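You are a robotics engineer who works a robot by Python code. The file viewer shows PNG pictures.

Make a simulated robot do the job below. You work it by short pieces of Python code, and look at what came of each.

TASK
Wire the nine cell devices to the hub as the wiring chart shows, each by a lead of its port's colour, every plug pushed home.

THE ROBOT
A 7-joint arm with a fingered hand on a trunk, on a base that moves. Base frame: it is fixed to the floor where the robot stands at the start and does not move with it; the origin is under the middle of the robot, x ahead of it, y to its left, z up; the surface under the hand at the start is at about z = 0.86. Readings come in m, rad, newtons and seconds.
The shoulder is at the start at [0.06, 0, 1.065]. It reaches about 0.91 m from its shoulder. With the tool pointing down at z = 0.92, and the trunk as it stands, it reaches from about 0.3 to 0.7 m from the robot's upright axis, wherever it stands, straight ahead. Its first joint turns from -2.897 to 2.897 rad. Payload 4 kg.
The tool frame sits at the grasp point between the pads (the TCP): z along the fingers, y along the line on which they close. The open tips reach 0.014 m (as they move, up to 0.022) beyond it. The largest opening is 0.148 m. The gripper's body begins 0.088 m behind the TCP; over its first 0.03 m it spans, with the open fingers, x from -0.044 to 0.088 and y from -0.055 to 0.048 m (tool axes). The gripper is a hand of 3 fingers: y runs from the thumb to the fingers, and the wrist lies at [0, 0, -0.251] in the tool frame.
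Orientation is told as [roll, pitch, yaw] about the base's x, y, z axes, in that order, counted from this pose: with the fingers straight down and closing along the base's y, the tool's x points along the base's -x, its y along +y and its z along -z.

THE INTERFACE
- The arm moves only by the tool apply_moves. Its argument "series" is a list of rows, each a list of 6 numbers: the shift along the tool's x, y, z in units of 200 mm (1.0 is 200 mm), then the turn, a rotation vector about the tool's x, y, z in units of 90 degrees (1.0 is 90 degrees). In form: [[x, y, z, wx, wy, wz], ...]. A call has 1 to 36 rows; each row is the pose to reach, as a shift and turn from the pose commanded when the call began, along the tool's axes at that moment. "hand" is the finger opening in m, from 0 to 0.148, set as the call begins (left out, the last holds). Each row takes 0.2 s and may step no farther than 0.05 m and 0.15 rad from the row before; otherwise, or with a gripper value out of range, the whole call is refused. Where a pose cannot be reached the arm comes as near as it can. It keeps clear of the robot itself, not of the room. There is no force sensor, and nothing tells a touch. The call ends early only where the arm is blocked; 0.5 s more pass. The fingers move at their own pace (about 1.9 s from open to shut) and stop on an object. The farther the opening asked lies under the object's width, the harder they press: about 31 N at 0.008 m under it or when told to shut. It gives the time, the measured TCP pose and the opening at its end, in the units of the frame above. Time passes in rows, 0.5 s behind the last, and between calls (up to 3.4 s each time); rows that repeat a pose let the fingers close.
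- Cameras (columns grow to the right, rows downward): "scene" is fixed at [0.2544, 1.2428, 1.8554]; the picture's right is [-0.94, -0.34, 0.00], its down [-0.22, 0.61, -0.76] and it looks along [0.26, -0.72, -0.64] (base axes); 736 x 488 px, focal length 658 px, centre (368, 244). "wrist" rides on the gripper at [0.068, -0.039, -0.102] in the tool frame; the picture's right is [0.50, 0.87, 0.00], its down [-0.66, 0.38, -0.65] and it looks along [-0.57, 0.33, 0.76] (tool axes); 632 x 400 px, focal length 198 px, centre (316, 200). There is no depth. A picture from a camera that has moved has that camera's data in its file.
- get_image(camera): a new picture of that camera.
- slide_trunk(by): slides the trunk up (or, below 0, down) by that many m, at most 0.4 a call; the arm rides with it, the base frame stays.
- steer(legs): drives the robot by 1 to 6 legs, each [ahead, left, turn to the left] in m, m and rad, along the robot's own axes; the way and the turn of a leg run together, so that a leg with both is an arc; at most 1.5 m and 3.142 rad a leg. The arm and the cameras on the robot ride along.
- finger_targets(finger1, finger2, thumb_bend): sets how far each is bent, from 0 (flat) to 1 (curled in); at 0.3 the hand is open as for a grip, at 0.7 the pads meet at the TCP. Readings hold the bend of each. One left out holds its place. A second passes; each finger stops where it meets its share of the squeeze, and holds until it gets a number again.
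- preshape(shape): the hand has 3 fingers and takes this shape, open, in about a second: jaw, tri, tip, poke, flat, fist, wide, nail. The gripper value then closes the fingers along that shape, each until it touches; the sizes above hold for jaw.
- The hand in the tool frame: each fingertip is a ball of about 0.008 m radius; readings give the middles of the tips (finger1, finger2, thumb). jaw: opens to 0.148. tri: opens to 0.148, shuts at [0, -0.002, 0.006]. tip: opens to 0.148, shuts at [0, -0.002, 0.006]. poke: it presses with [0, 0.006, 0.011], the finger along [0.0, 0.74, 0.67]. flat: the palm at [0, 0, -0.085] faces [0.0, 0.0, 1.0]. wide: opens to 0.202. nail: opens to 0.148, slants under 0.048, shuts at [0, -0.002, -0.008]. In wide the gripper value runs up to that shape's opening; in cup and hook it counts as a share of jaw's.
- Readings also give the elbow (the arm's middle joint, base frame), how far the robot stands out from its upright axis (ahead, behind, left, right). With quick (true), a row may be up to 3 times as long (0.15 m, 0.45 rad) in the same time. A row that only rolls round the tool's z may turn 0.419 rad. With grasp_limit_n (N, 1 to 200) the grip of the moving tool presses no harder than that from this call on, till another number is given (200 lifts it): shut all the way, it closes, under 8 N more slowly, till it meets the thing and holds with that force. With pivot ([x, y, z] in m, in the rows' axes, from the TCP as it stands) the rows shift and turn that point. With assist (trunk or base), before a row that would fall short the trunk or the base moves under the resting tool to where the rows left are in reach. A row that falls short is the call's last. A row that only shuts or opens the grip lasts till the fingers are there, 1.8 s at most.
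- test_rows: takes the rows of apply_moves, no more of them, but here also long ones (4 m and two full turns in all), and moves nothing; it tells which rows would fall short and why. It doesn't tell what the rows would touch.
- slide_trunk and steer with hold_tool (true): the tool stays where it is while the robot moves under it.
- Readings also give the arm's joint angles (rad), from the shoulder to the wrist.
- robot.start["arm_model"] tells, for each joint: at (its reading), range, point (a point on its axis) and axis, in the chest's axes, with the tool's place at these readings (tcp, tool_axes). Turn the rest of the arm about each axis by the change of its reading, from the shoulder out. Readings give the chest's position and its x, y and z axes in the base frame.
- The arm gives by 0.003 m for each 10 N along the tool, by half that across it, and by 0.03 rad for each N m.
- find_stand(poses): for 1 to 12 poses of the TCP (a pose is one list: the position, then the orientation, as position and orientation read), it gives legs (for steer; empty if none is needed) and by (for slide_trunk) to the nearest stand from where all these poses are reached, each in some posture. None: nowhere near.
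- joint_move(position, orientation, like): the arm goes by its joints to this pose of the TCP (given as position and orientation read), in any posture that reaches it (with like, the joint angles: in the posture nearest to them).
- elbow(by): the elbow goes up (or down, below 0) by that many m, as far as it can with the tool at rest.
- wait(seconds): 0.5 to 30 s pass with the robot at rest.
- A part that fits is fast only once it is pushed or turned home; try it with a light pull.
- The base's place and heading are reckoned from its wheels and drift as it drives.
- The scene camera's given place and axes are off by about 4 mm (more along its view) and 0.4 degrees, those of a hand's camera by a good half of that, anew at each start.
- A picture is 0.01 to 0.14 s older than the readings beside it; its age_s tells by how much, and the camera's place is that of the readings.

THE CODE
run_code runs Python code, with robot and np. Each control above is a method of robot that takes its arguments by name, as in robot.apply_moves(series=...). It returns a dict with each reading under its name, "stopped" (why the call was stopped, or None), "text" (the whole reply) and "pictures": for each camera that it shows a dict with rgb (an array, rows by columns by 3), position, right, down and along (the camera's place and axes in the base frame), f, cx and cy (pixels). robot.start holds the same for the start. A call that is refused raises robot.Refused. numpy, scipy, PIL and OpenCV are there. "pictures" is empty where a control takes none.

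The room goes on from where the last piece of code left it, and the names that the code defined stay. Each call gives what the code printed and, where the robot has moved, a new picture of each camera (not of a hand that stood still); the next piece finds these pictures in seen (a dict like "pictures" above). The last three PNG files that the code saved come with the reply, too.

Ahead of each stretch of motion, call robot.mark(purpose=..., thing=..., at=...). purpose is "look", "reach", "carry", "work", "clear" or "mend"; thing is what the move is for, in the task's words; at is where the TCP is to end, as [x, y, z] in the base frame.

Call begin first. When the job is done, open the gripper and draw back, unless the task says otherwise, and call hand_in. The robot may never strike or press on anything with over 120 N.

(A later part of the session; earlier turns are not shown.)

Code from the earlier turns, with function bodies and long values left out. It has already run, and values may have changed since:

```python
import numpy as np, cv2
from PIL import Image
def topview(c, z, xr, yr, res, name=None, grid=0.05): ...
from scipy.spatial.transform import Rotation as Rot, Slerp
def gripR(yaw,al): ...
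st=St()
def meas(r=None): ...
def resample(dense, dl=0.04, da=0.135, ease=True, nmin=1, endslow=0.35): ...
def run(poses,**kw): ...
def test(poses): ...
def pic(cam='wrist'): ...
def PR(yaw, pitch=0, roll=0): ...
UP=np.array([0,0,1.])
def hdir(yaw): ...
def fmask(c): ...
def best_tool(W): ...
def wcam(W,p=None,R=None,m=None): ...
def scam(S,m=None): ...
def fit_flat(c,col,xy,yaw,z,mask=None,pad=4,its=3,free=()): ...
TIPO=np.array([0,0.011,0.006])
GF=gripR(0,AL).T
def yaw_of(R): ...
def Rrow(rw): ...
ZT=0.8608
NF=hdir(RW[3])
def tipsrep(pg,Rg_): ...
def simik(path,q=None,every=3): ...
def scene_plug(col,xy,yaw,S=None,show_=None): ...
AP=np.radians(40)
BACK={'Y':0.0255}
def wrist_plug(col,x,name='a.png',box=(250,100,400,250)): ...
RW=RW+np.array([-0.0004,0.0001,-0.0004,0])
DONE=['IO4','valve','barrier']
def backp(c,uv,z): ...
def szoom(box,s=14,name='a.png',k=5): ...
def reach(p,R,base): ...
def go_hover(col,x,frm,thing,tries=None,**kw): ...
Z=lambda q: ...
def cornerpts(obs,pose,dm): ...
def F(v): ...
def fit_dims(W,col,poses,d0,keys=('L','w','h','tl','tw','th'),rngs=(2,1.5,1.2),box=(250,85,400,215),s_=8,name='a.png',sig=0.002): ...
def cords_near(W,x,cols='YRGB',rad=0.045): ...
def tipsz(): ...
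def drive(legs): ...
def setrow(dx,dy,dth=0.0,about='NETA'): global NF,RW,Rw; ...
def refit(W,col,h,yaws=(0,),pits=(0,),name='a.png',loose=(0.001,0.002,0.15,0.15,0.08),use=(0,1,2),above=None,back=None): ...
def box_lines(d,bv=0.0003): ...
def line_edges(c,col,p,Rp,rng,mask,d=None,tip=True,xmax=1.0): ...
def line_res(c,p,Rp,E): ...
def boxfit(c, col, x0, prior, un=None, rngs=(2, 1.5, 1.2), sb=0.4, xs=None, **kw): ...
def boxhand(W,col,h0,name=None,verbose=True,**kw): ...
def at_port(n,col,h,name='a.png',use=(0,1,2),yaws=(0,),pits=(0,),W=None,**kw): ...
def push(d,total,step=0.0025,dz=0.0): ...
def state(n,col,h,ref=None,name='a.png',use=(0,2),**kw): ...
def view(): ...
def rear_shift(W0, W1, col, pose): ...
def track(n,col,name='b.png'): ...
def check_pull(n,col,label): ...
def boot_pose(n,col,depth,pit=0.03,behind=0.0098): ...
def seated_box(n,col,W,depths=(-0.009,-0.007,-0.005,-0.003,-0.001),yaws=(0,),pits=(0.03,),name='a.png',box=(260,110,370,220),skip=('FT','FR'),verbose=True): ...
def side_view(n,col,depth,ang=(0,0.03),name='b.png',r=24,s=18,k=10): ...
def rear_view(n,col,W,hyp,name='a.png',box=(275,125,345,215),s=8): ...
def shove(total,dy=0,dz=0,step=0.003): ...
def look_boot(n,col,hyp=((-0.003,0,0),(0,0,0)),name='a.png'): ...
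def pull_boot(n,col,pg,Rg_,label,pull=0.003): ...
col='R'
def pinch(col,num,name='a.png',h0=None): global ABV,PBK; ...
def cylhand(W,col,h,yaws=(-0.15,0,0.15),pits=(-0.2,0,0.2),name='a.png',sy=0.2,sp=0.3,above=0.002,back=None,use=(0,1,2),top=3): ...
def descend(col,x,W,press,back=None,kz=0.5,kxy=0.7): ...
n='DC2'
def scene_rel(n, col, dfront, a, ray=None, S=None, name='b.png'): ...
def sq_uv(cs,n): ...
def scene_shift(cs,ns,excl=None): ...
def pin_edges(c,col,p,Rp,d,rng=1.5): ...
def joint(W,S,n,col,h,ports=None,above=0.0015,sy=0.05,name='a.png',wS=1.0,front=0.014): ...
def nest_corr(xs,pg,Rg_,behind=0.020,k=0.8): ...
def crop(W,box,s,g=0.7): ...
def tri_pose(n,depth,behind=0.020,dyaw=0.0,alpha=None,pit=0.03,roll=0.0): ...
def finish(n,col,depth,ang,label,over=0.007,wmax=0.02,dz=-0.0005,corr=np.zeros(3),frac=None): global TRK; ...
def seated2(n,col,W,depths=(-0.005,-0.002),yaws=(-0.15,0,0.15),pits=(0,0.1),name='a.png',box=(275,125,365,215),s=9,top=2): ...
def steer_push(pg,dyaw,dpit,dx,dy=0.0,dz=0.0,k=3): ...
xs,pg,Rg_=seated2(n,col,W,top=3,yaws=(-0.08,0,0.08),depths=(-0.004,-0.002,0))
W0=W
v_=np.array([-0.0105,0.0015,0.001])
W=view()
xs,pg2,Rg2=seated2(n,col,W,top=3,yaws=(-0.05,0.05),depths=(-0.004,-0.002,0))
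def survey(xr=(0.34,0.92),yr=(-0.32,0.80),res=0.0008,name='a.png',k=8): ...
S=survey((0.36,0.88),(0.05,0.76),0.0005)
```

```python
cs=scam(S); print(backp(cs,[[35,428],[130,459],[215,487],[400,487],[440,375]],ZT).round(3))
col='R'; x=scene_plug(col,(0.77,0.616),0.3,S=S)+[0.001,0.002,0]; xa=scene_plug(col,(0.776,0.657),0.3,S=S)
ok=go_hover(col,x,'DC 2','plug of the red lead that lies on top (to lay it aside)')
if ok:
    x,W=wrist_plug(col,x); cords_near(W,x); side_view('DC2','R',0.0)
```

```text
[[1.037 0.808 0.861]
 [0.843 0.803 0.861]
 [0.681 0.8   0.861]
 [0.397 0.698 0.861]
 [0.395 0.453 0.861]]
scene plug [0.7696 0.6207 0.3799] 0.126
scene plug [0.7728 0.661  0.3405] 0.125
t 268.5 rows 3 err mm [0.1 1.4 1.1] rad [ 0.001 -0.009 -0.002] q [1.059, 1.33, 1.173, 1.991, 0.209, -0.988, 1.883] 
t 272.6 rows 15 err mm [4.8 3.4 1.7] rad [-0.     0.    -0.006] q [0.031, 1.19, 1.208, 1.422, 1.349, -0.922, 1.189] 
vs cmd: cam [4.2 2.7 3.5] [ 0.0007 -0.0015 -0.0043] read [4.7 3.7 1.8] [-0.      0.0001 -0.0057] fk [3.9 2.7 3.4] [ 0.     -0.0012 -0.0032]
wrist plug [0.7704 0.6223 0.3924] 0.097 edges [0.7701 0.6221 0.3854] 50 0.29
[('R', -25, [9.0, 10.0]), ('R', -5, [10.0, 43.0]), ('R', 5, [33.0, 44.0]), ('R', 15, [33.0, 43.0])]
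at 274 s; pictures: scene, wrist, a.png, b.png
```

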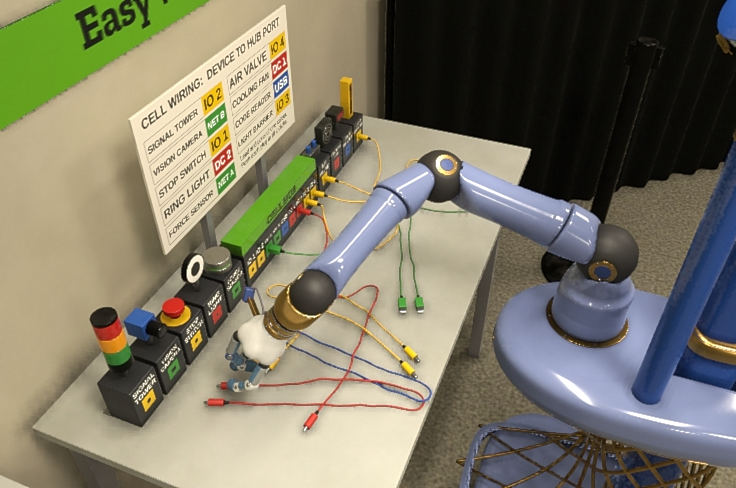

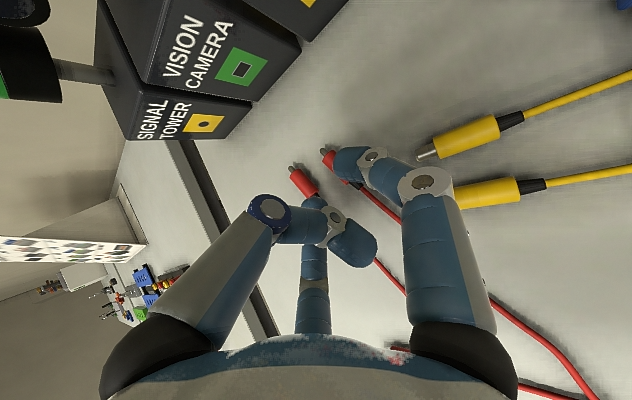

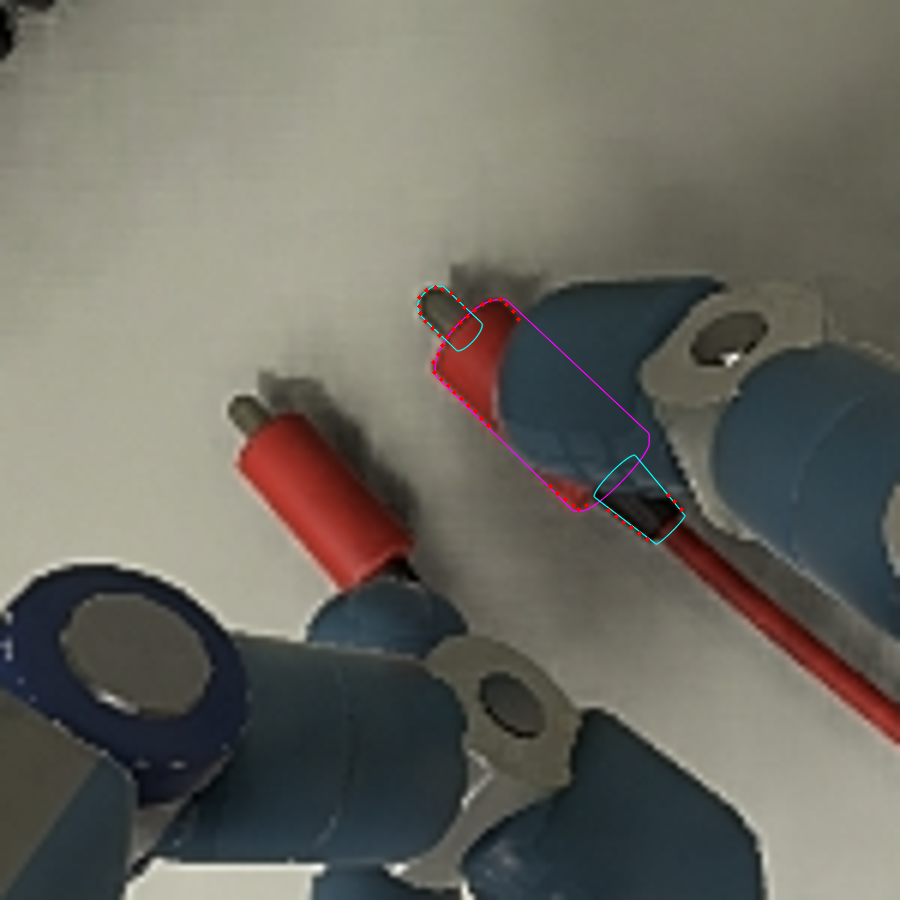

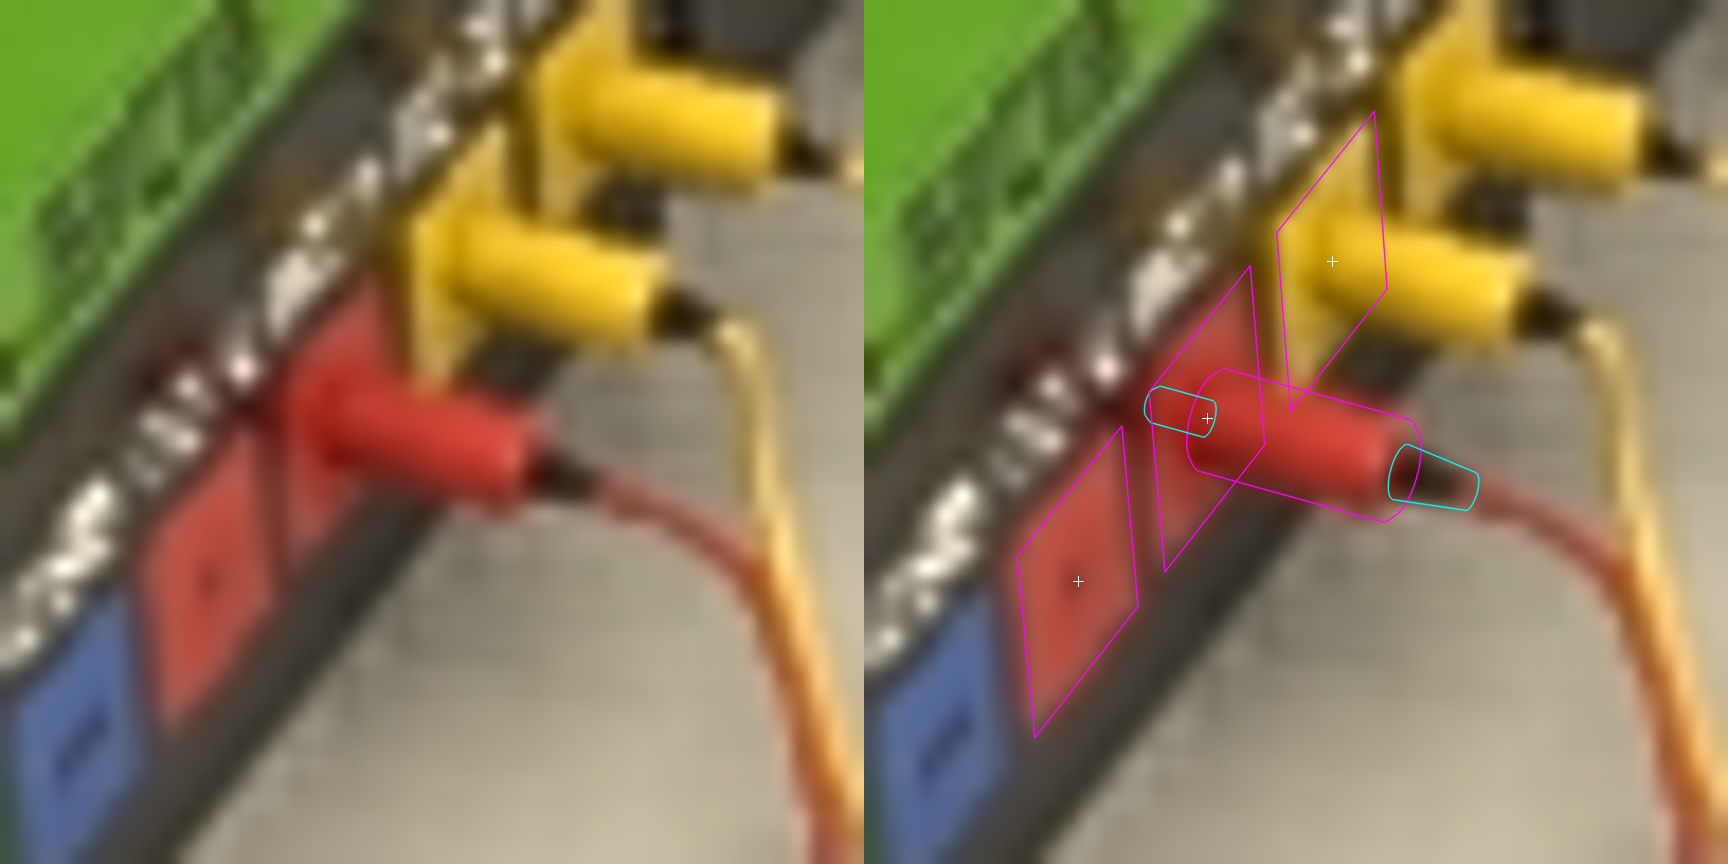

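```python
zz=descend(col,x,W,0.004,kxy=0.8,kz=0.5)
if zz<0.0197:
    h=pinch(col,0.9); print(h,'hand z',(meas()[0][2]-ZT)*1e3)
```

```text
t 275.4 rows 5 err mm [3.4 1.5 4.2] rad [ 0.001 -0.003 -0.005] q [0.024, 1.236, 1.162, 1.424, 1.288, -0.874, 1.229] 
tips [[-3.6, -19.1, -10.4], [-4.5, 19.2, -10.0]] above table [8.1 8.4] [0.63, 0.63, 1.0]
cmd z 14.4 hand z 18.6 side -0.8
tips [[-0.9, -12.9, -7.3], [-0.6, 11.7, -7.6]] above table [8.7 8.4] [0.67, 0.68, 1.0]
vs cmd: cam [3.4 1.2 1.3] [ 0.0002 -0.001  -0.004 ] read [2.8 1.8 1.6] [-0.0004  0.001  -0.0047] fk [3.3 1.6 2.6] [ 0.0015  0.0003 -0.0043]
in hand mm [21.45 -0.36 -9.03] ypr [ 0.001 -0.012 -0.   ] sd [0.35 0.42 0.7 ] [0.014 0.024 0.001] n 79 rms 0.27
pinch behind front 22.2 tips above axis 1.3
[ 0.02144535 -0.00036121 -0.00903022  0.00069054 -0.01202551 -0.00000169] hand z 16.000000000000014
at 277 s; pictures: scene, wrist, a.png
```

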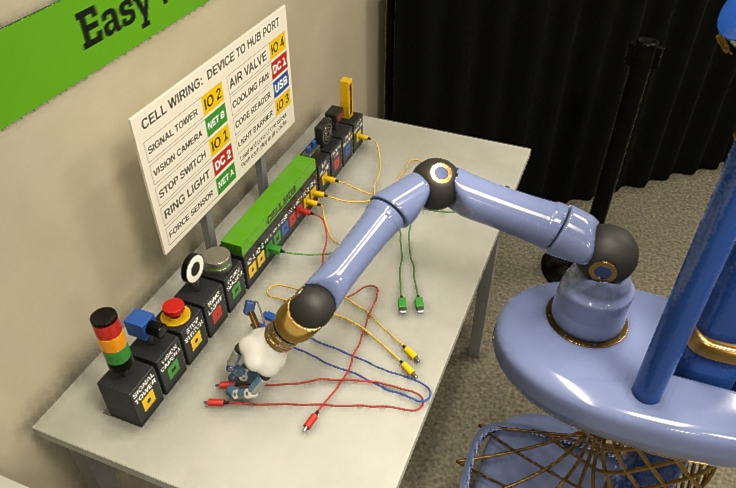

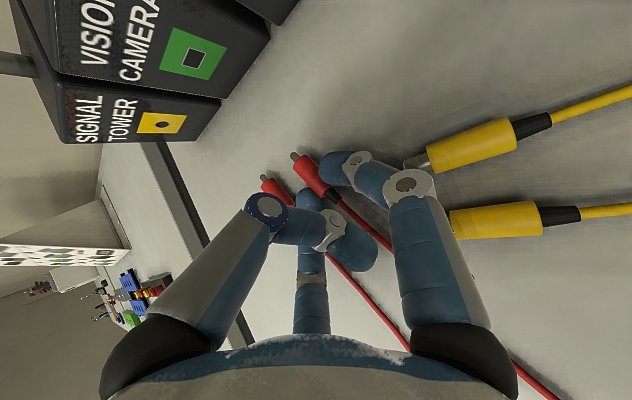

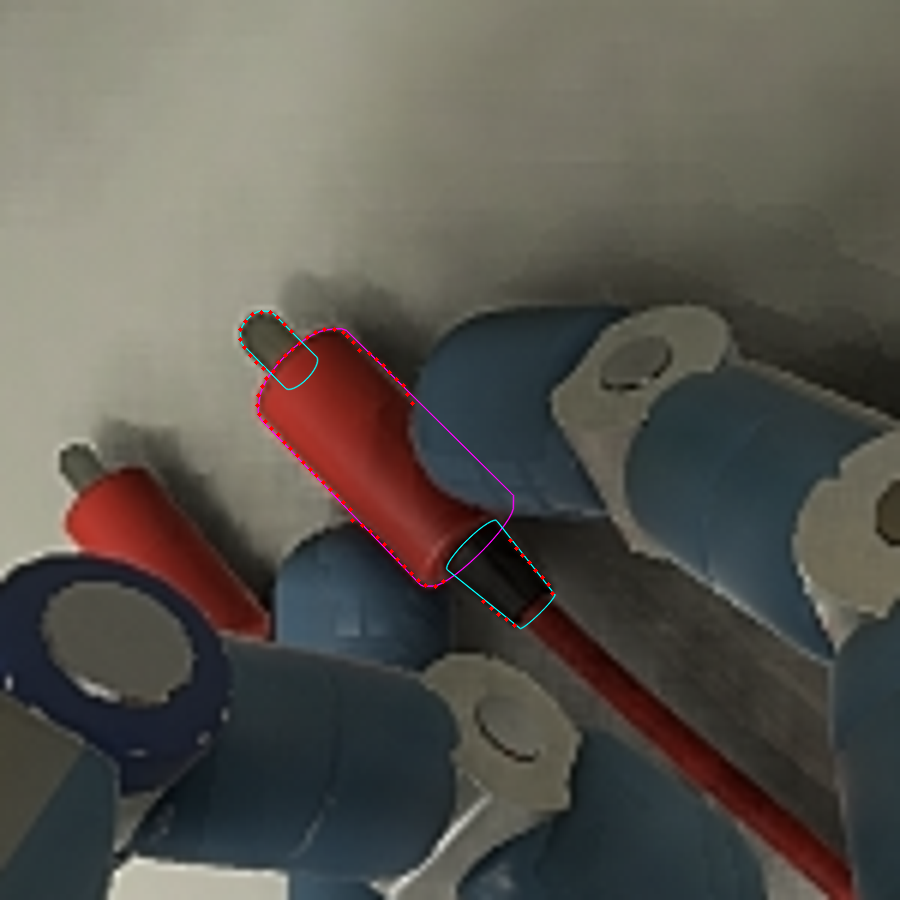

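```python
from scipy.interpolate import CubicSpline, PchipInterpolator
def spline(wps,yaws,alphas=None,n=120):
    P=np.vstack([st.p]+list(wps)); y0=yaw_of(st.R); Y=np.r_[y0,yaws]; Y[0]+=2*np.pi*round((Y[1]-y0)/(2*np.pi))
    u=np.r_[0,np.cumsum(np.sqrt(np.linalg.norm(np.diff(P,axis=0),axis=1)+0.1*abs(np.diff(Y))))]; cs_=CubicSpline(u,P,bc_type='natural'); py=PchipInterpolator(u,Y)
    Rz=lambda a:Rot.from_euler('z',a).as_matrix(); B0=Rz(-y0)@st.R
    Bs=[B0]+([B0]*len(wps) if alphas is None else [B0 if a is None else (gripR(0,a) if np.isscalar(a) else Rz(-yaw_of(a))@a) for a in alphas])
    sl=Slerp(u,Rot.from_matrix(Bs))
    return [(cs_(t),Rz(float(py(t)))@sl(min(t,u[-1])).as_matrix()) for t in np.linspace(0,u[-1],n)]
zs=st.p[2]+0.002
path=resample(spline([st.p+[-0.006,0,0.03],[0.70,0.622,1.0],[0.585,0.69,1.035],[0.505,0.725,0.975],[0.545,0.735,0.905],[0.575,0.742,zs+0.006],[0.578,0.743,zs]],[0.39,0.45,0.8,0.85,0.6,0.5,0.5]),endslow=0.25)
for p,R in path: print(p.round(3),round(yaw_of(R),2))
test(path); simik(path,every=3)
```

```text
[0.744 0.612 0.896] 0.39
[0.734 0.612 0.934] 0.4
[0.719 0.615 0.969] 0.42
[0.699 0.623 1.001] 0.45
[0.672 0.638 1.024] 0.53
[0.641 0.658 1.037] 0.66
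[0.608 0.678 1.039] 0.76
[0.574 0.695 1.032] 0.81
[0.542 0.709 1.017] 0.83
[0.514 0.72  0.993] 0.85
[0.506 0.728 0.957] 0.82
[0.523 0.732 0.926] 0.7
[0.551 0.736 0.9  ] 0.58
[0.573 0.741 0.885] 0.5
[0.578 0.743 0.877] 0.5
every row is in reach
fingertips at the last pose, as now bent (base frame): [[0.585, 0.732, 0.872], [0.573, 0.754, 0.872], [0.538, 0.721, 0.891]]
0 [ 0.04  1.2   1.18  1.46  1.32 -0.89  1.22] 0.0
3 [ 0.1   1.03  1.35  1.54  1.5  -1.    1.11] 0.0
6 [ 0.11  0.99  1.5   1.66  1.6  -0.97  0.93] 0.0
9 [-0.01  0.98  1.45  1.85  1.45 -0.95  1.2 ] 0.0
12 [-0.21  1.14  1.23  1.73  1.22 -1.05  1.54] 0.0
14 [-0.26  1.2   1.18  1.61  1.19 -1.07  1.56] 0.0
at 277 s; pictures: scene, wrist
```

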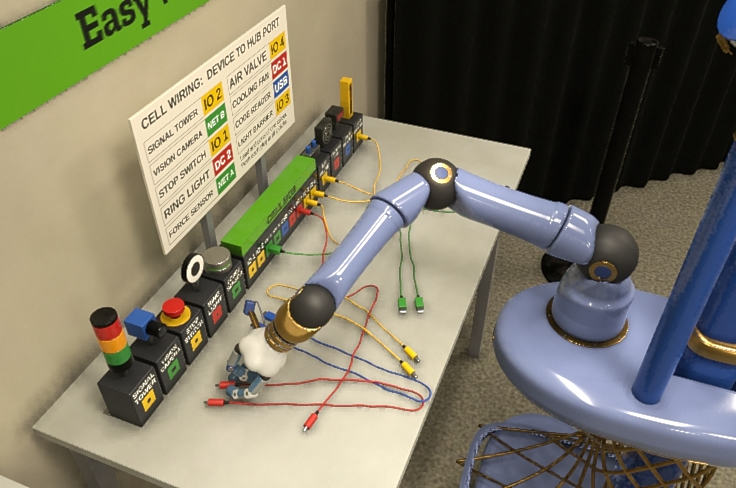

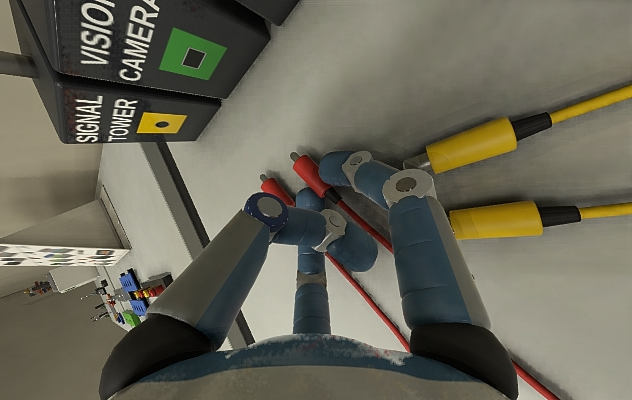

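```python
robot.mark(purpose='carry',thing='plug of the top red lead, aside, to free the leads under it',at=path[-1][0].tolist())
run(path); tipsz(); W=view(); h,E=cylhand(W,col,h,top=1)
pb,Rb=best_tool(W); G=Rb@GF; print('plug front',(pb+G@h[:3]-[0,0,ZT]).round(4),'rear',(pb+G@(h[:3]-0.028*PR(*h[3:])[:,0])-[0,0,ZT]).round(4))
```

```text
t 279.9 rows 15 err mm [-1.   0.8  1.8] rad [ 0.    -0.004 -0.001] q [-0.276, 1.175, 1.159, 1.614, 1.208, -1.047, 1.576] 
tips [[-0.9, -12.9, -7.3], [-0.6, 11.7, -7.6]] above table [10.9 10.5] [0.67, 0.68, 1.0]
in hand 58.0 74 [22.   0.2 -9.6] [ 0.021 -0.009] sd [0.3 0.4 0.7] [0.018 0.029] pinch [-22.8  -0.3   1.9]
plug front [0.5964 0.7546 0.0093] rear [0.5721 0.7407 0.0084]
at 280 s; pictures: scene, wrist, a.png
```

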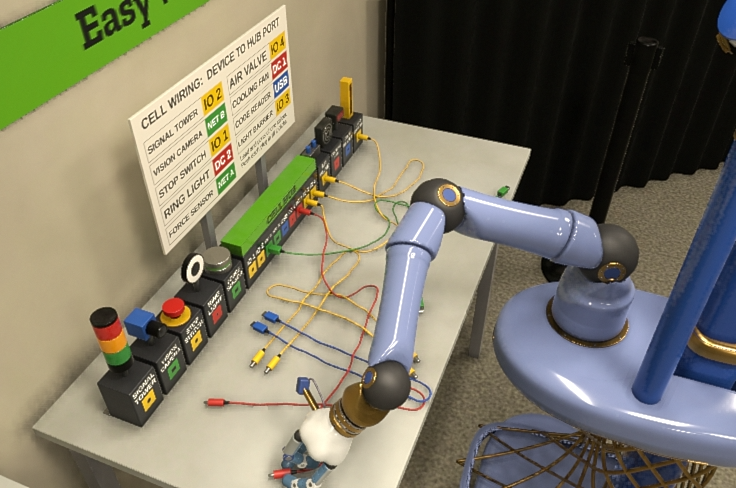

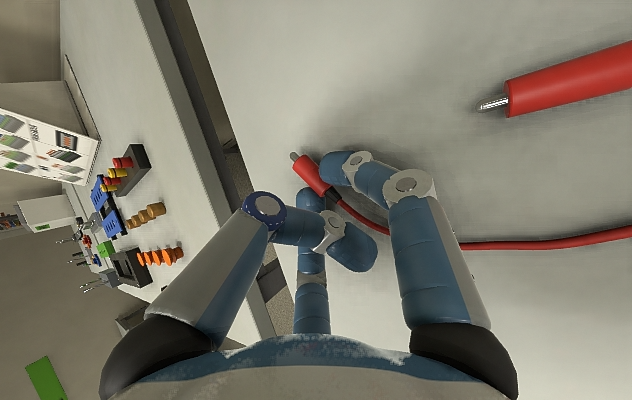

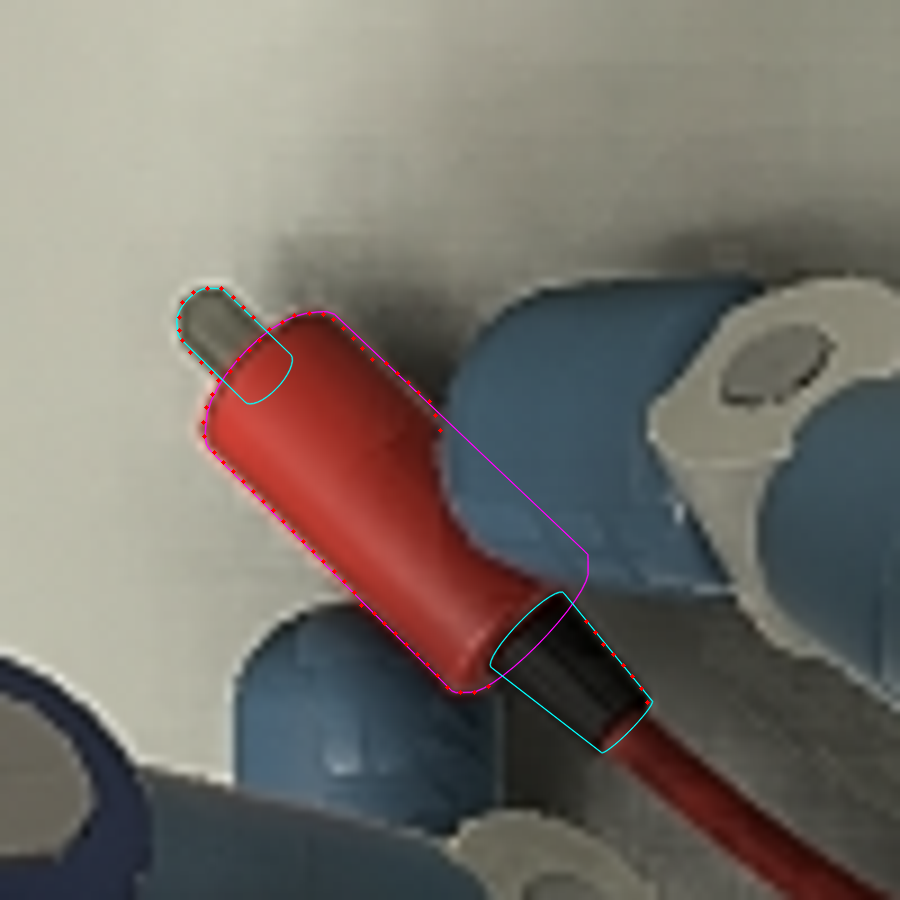

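```python
c=wcam(W); print(backp(c,[[380,228],[465,246],[540,244],[628,232]],ZT+0.002).round(3),backp(c,[[482,105],[510,98],[628,68]],ZT+0.007).round(3))
robot.mark(purpose='clear',thing='plug of the top red lead',at=(st.p+0.03*UP).tolist())
st.last=robot.finger_targets(finger1=0.622,finger2=0.622); tipsz()
x=np.array([0.586,0.646,1.45]); W=view()
xx,e=fit_flat(wcam(W),'R',x[:2],x[2],ZT+0.007,mask=fmask(wcam(W))); print(xx[:3],e)
```

```text
[[0.539 0.718 0.863]
 [0.523 0.678 0.863]
 [0.521 0.652 0.863]
 [0.523 0.63  0.863]] [[0.585 0.658 0.868]
 [0.583 0.65  0.868]
 [0.579 0.624 0.868]]
tips [[-5.2, -17.1, -12.2], [-3.7, 17.8, -10.5]] above table [ 8.8 10.5] [0.63, 0.63, 1.0]
[0.58313985 0.65040827 1.41660456] 0.06801050917800747
at 282 s; pictures: scene, wrist
```

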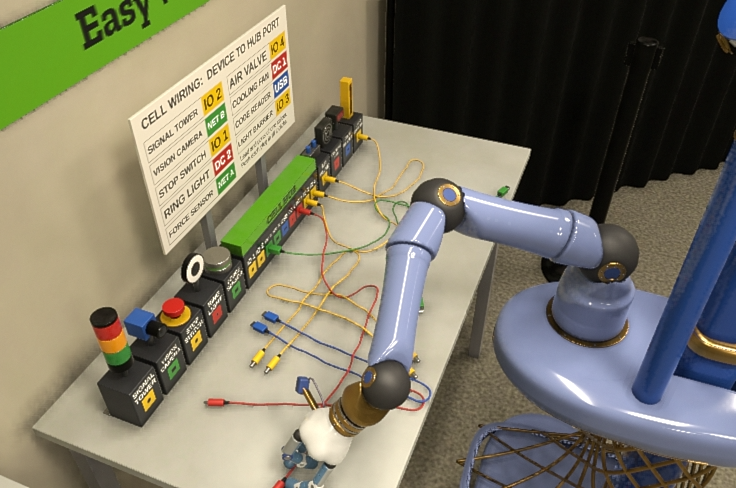

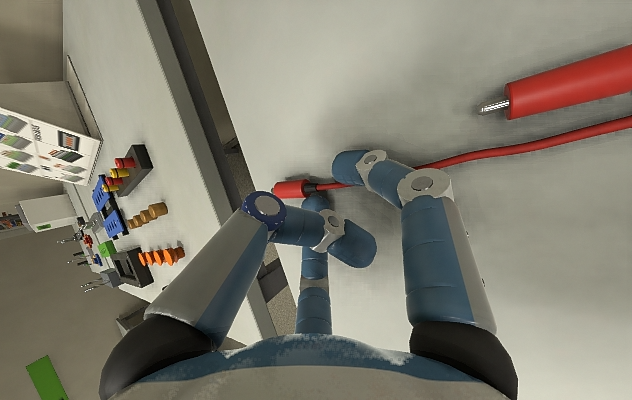

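```python
c=wcam(W); print(backp(c,[[345,185],[430,166],[475,154],[540,142],[628,122]],ZT+0.002).round(3),backp(c,[[272,190],[303,188]],ZT+0.007).round(3),'edge',backp(c,[[205,40],[240,140],[290,265]],ZT).round(3))
topview(c,ZT+0.003,(0.45,0.68),(0.58,0.84),0.0003,'a.png',grid=0.02)
S=szoom((230,380,400,488),8,'b.png')
```

```text
[[0.572 0.733 0.863]
 [0.567 0.683 0.863]
 [0.567 0.664 0.863]
 [0.564 0.644 0.863]
 [0.562 0.624 0.863]] [[0.587 0.797 0.868]
 [0.58  0.764 0.868]] edge [[0.734 0.819 0.861]
 [0.642 0.822 0.861]
 [0.515 0.818 0.861]]
at 282 s; pictures: a.png, b.png
```

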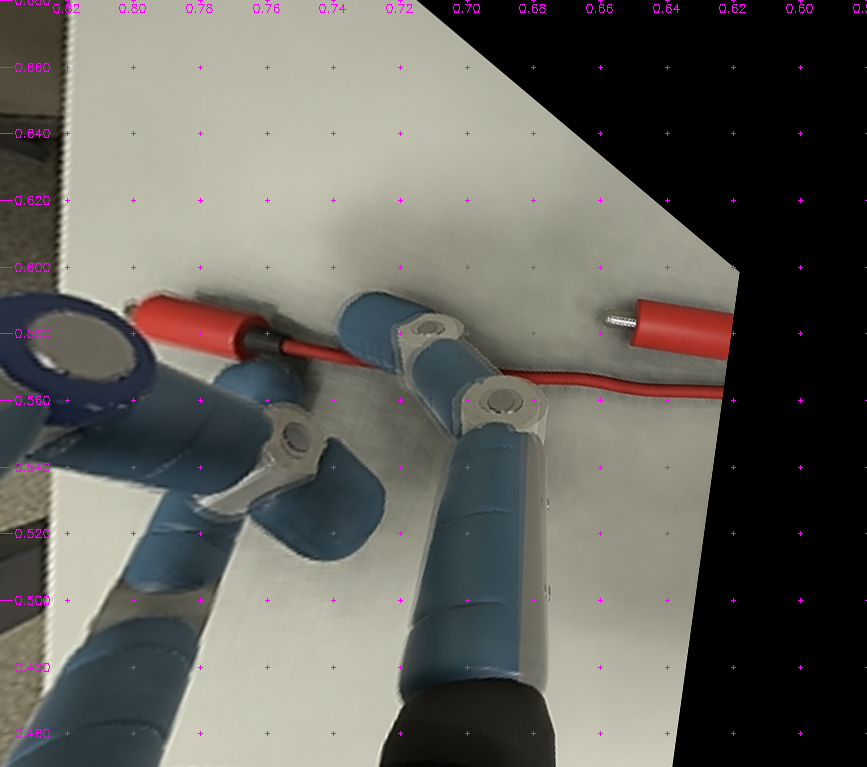

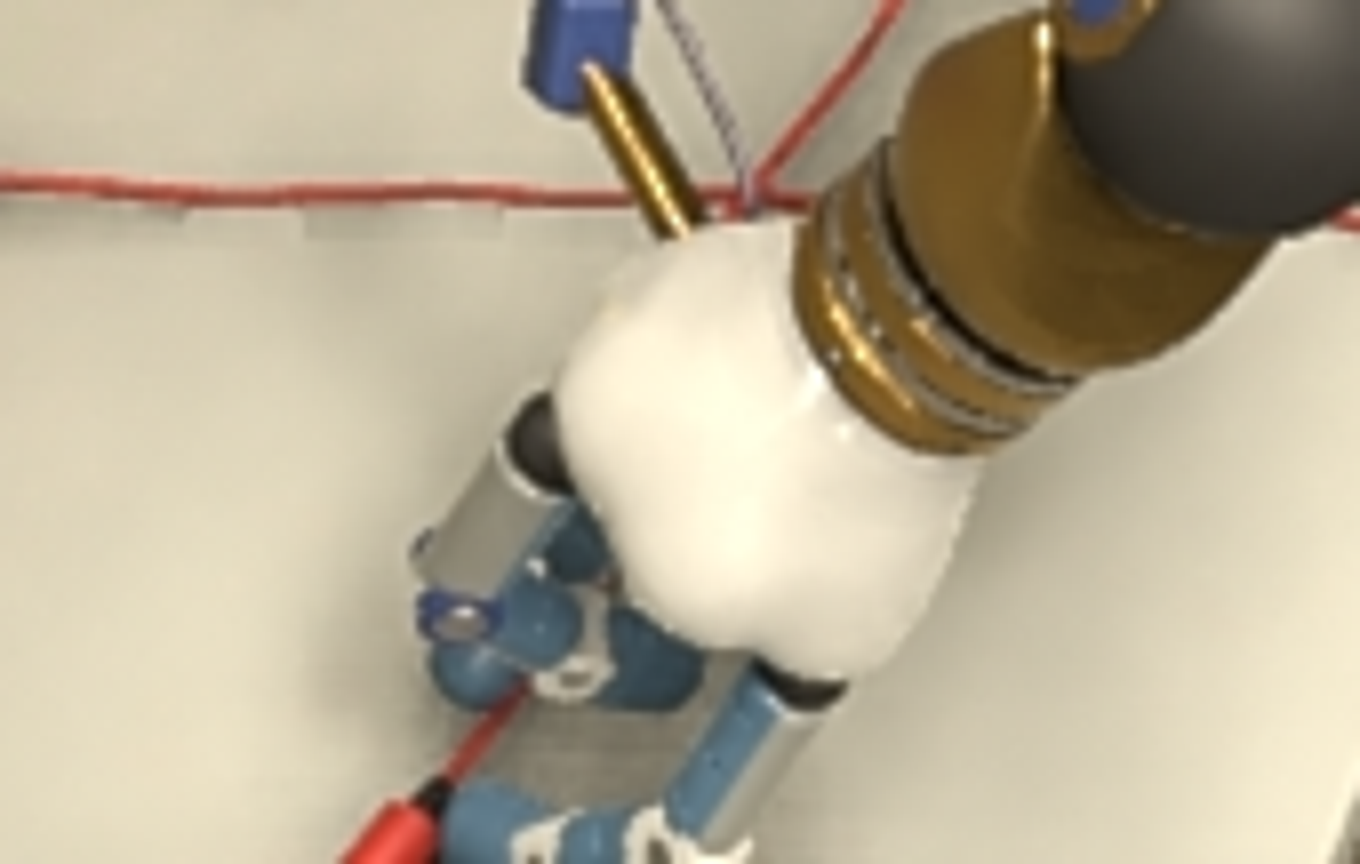

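```python
x=xx[:3].copy(); Rg=gripR(x[2],AP)
def tipo_at(x,a,b,z): return np.r_[x[:2],ZT+z]+a*hdir(x[2])+b*hdir(x[2]+np.pi/2)-gripR(x[2],AP)@TIPO
p1=tipo_at(x,0.010,-0.016,0.040)
path=resample(spline([st.p+[0,0,0.022],0.5*(st.p+p1)+[0,0,0.03],p1],[yaw_of(st.R),0.95,x[2]]),endslow=0.4)
r=test(path)
if 'every row is in reach' in r['text']:
    robot.mark(purpose='reach',thing="free plug of the ring light's red lead",at=p1.tolist())
    run(path); x,W=wrist_plug('R',x); cords_near(W,x)
    topview(wcam(W),ZT+0.003,(0.42,0.70),(0.48,0.84),0.0003,'b.png',grid=0.02)
```

```text
every row is in reach
fingertips at the last pose, as now bent (base frame): [[0.618, 0.655, 0.902], [0.585, 0.66, 0.901], [0.595, 0.618, 0.925]]
t 284.5 rows 9 err mm [1.8 1.  1.9] rad [ 0.003  0.001 -0.003] q [0.25, 1.337, 1.457, 1.651, 1.843, -0.74, -0.072] 
vs cmd: cam [1.  1.8 0.1] [ 0.0028 -0.0017 -0.005 ] read [1.8 1.  1.9] [ 0.003   0.0005 -0.0034] fk [0.3 1.8 0.8] [ 0.0047 -0.0011 -0.0007]
wrist plug [0.5834 0.6503 1.4278] 0.212 edges [0.5837 0.6504 1.4188] 73 0.42
[('R', -65, [11.0, 24.0]), ('R', -55, [15.0, 19.0]), ('R', -45, [14.0, 17.0]), ('R', -25, [9.0, 10.0]), ('R', -15, [9.0, 12.0]), ('R', -5, [9.0, 17.0]), ('R', 5, [13.0, 17.0]), ('R', 15, [13.0, 16.0])]
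at 284 s; pictures: scene, wrist, a.png, b.png
```

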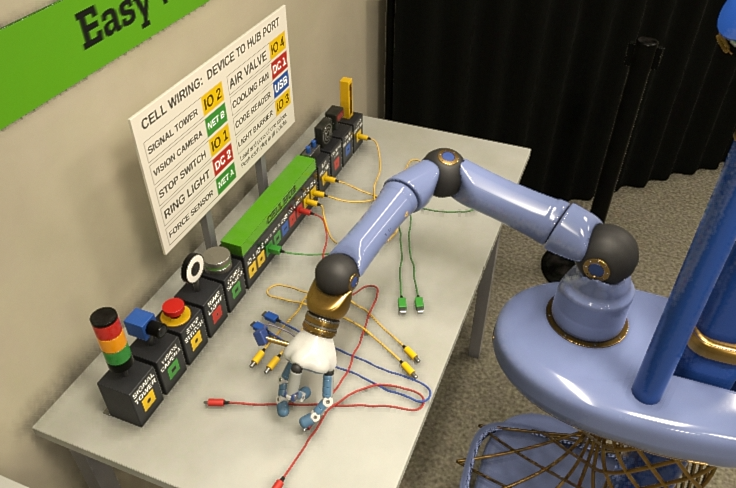

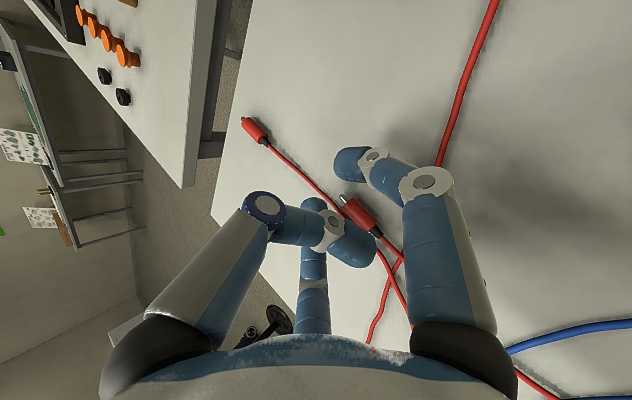

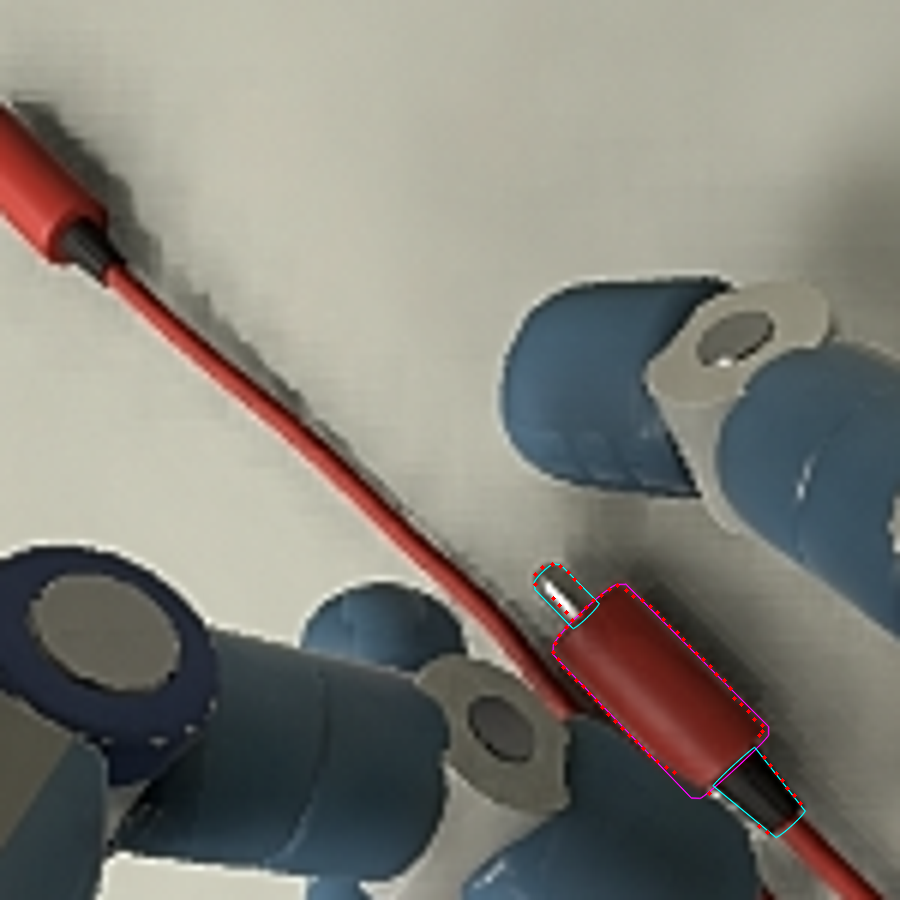

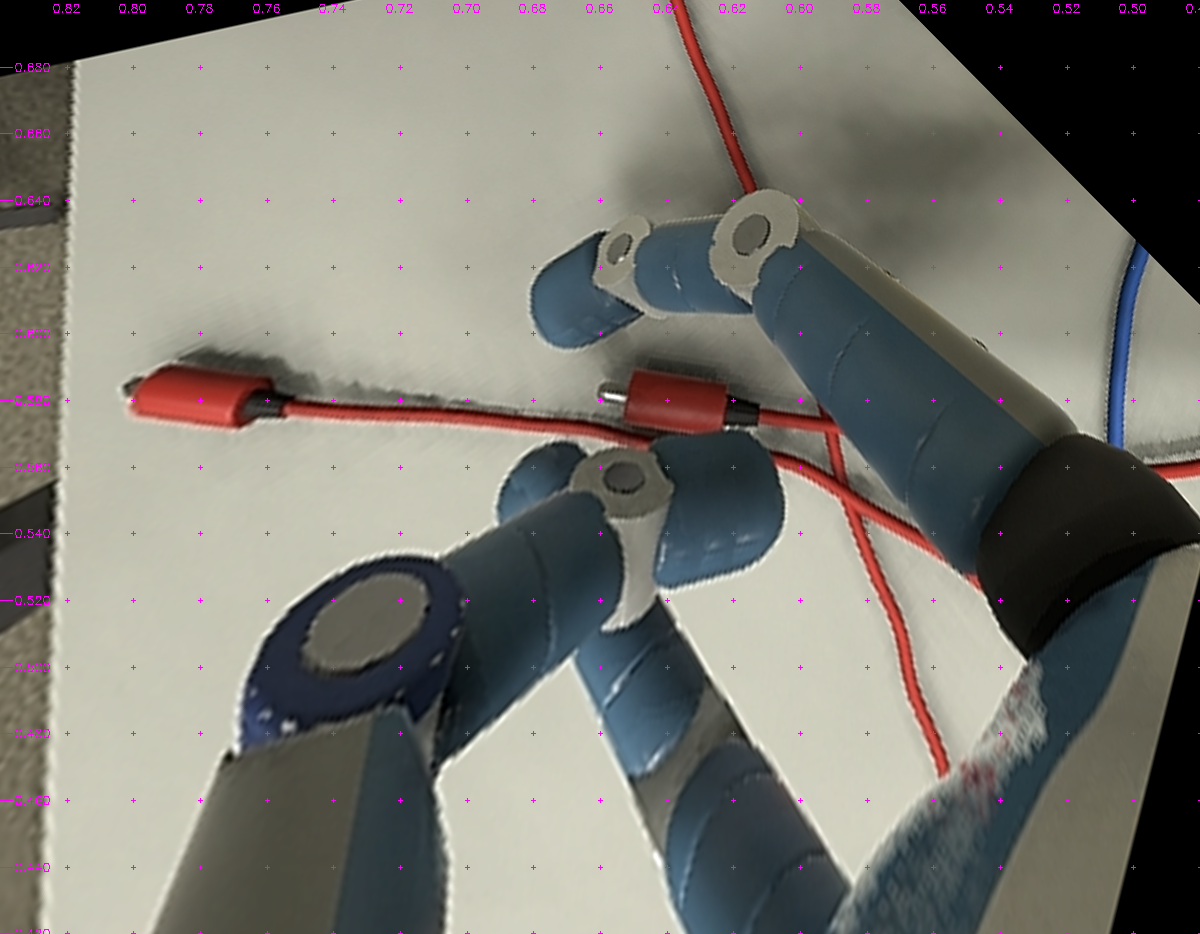

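```python
col='R'; Rg=gripR(x[2],AP); lag=(best_tool(W)[0]-st.p)*0.7
pts=[(0.018,-0.019,0.022),(0.020,-0.019,0.0095),(0.020,-0.017,0.0076),(0.019,-0.008,0.0076),(0.015,0.0,0.0076),(0.003,0.001,0.0076),(-0.012,0.0005,0.0076),(-0.0225,0,0.0076),(-0.0245,0,0.0076)]
path=[(tipo_at(x,*q)-lag,Rg) for q in pts]
run(path); tipsz(); x0_=x.copy(); x,W=wrist_plug(col,x); cords_near(W,x)
```

```text
t 286.5 rows 9 err mm [1.4 1.4 2.6] rad [ 0.005 -0.005 -0.   ] q [0.351, 1.356, 1.407, 1.808, 1.751, -0.661, -0.01] 
tips [[-4.9, -19.9, -11.1], [-5.2, 20.1, -11.9]] above table [9.7 8.7] [0.62, 0.62, 1.0]
vs cmd: cam [0.3 1.5 0.5] [ 0.0037 -0.0039 -0.0013] read [1.4 1.4 2.6] [ 0.0052 -0.0048 -0.0001] fk [0.3 2.7 3.6] [ 0.0052 -0.0013 -0.0018]
wrist plug [0.584  0.651  1.3891] 0.113 edges [0.584  0.6512 1.4125] 88 0.26
[('R', -55, [-18.0, -10.0]), ('R', -45, [-20.0, -17.0]), ('R', -35, [-45.0, -42.0]), ('R', -25, [9.0, 12.0]), ('R', -15, [9.0, 31.0]), ('R', -5, [9.0, 33.0]), ('R', 5, [10.0, 34.0]), ('R', 15, [31.0, 35.0])]
at 287 s; pictures: scene, wrist, a.png
```

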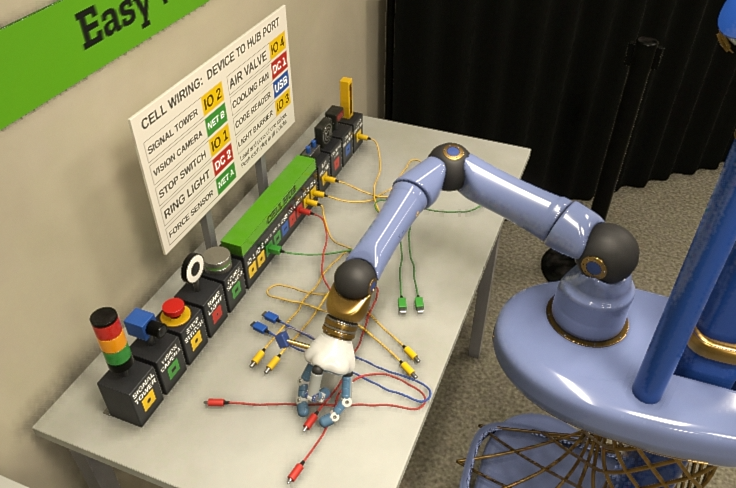

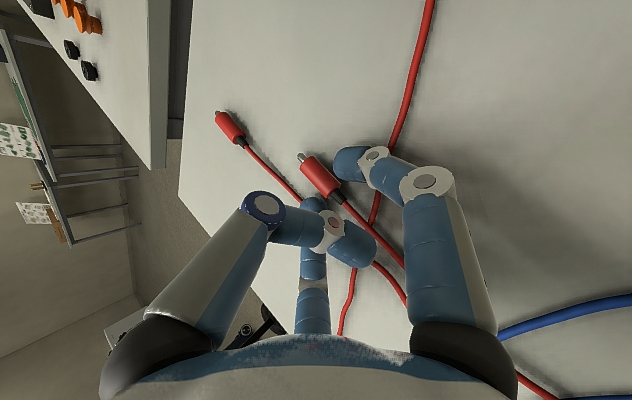

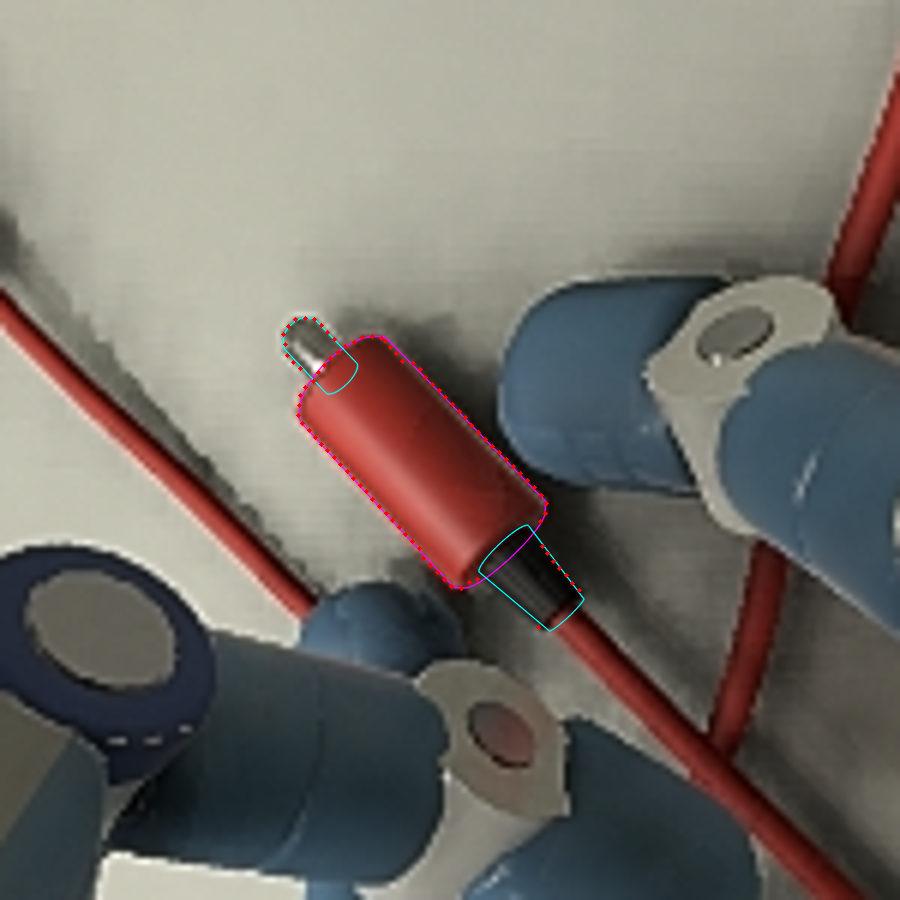

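```python
pb,Rb=best_tool(W); g=tipo_at(x,-BACK[col],0,0.004); e=g-pb; print((e*1e3).round(1))
run([(np.r_[st.p[:2]+0.8*e[:2],ZT+0.0146],st.R)]); tipsz()
h=pinch(col,0.9); print(h,'hand z',(meas()[0][2]-ZT)*1e3)
zs=st.p[2]+0.002
path=resample(spline([st.p+[0,-0.006,0.03],[0.555,0.55,0.99],[0.51,0.42,1.05],[0.475,0.29,1.0],[0.461,0.228,0.915],[0.458,0.213,zs+0.006],[0.458,0.211,zs]],[1.41,1.75,2.7,3.7,4.1,4.15,4.15]),endslow=0.25)
print(len(path)); test(path); simik(path,every=3)
```

```text
[-0.  -0.  -5.3]
t 287.2 rows 1 err mm [ 0.4 -0.1  4.3] rad [ 0.005 -0.005 -0.002] q [0.351, 1.356, 1.401, 1.813, 1.744, -0.654, -0.003] 
tips [[-2.8, -18.5, -9.3], [-3.7, 19.7, -9.4]] above table [9.6 9.3] [0.63, 0.63, 1.0]
tips [[-1.2, -14.6, -9.0], [-1.9, 10.9, -6.0]] above table [ 7.8 10.5] [0.66, 0.7, 1.0]
vs cmd: cam [-0.   2.9  1.6] [ 0.003  -0.0022 -0.0015] read [0.7 2.3 2.1] [ 0.0032 -0.0045 -0.0001] fk [-1.6  2.9  2.9] [ 0.0032 -0.0005 -0.0004]
in hand mm [20.4  -1.78 -3.07] ypr [0.    0.169 0.   ] sd [0.47 0.54 0.92] [0.017 0.034 0.001] n 69 rms 0.6
pinch behind front 22.0 tips above axis -0.7
[ 0.02040007 -0.0017802  -0.00307058  0.00012493  0.16864561  0.00000212] hand z 16.69999999999994
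24
every row is in reach
fingertips at the last pose, as now bent (base frame): [[0.448, 0.22, 0.869], [0.469, 0.208, 0.872], [0.483, 0.251, 0.888]]
0 [ 0.37  1.33  1.43  1.82  1.77 -0.68 -0.  ] 0.0
3 [ 0.55  1.4   1.73  1.79  2.11 -1.07 -0.53] 0.0
6 [ 0.56  1.44  1.87  1.63  2.31 -1.47 -0.96] 0.0
9 [ 0.5   1.45  1.92  1.47  2.39 -1.81 -1.3 ] 0.0
12 [ 0.52  1.19  1.62  1.42  2.61 -1.93 -1.85] 0.0
15 [ 0.46  0.9   1.23  1.49  2.71 -1.93 -2.48] 0.0
18 [ 0.52  0.89  1.25  1.7   2.48 -1.9  -2.8 ] 0.0
21 [ 0.65  1.08  1.32  1.99  2.1  -1.85 -2.92] 0.0
23 [ 0.68  1.16  1.29  2.04  1.99 -1.83 -2.92] 0.0
at 289 s; pictures: scene, wrist, a.png
```

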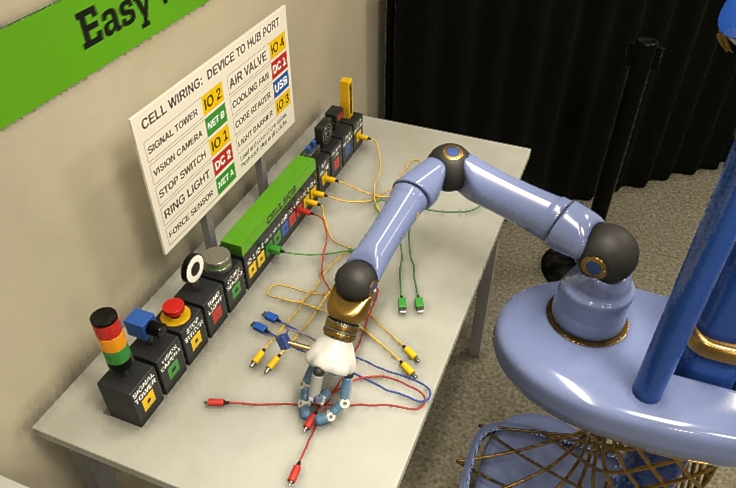

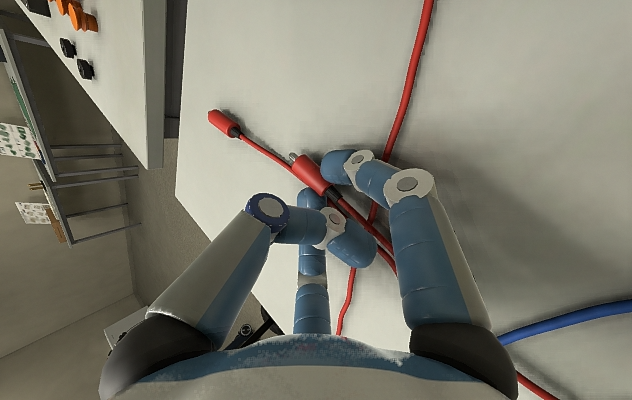

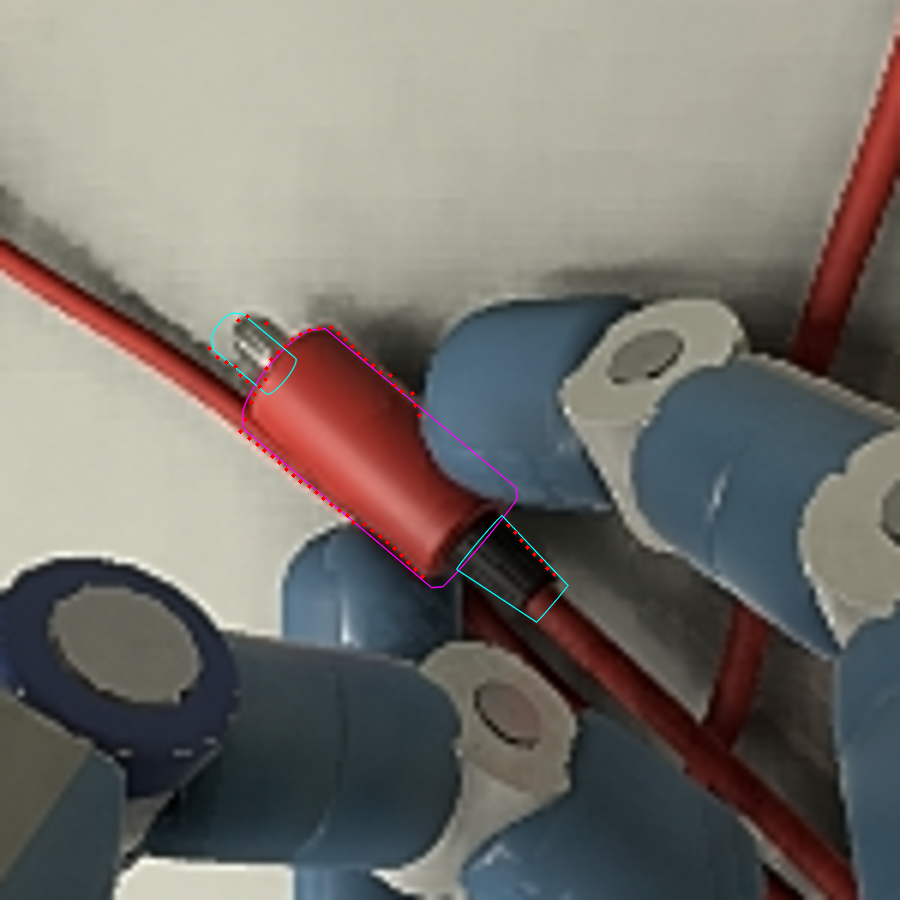

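```python
robot.mark(purpose='carry',thing="free plug of the ring light's lead, aside, off the blue lead",at=path[-1][0].tolist())
run([(st.p+0.008*UP,st.R),(st.p+0.028*UP-0.005*hdir(x[2]),st.R)]); tipsz(); W=view(); h,E=cylhand(W,col,h*[1,1,1,1,0,1],top=2)
S=szoom((260,380,380,488),9,'b.png')
```

```text
t 289.4 rows 2 err mm [-0.9  1.3  0.3] rad [ 0.004 -0.003 -0.002] q [0.375, 1.321, 1.449, 1.826, 1.796, -0.691, -0.019] 
tips [[-1.2, -14.6, -9.0], [-1.9, 10.9, -6.0]] above table [33.9 36.8] [0.66, 0.7, 1.0]
in hand 53.9 83 [21.9  0.  -8.6] [ 0.065 -0.021] sd [0.4 0.5 0.7] [0.018 0.03 ] pinch [-23.5  -0.4   0.6]
in hand 53.8 83 [21.9  0.  -8.6] [ 0.065 -0.02 ] sd [0.4 0.5 0.7] [0.018 0.03 ] pinch [-23.5  -0.4   0.6]
at 289 s; pictures: scene, wrist, a.png, b.png
```

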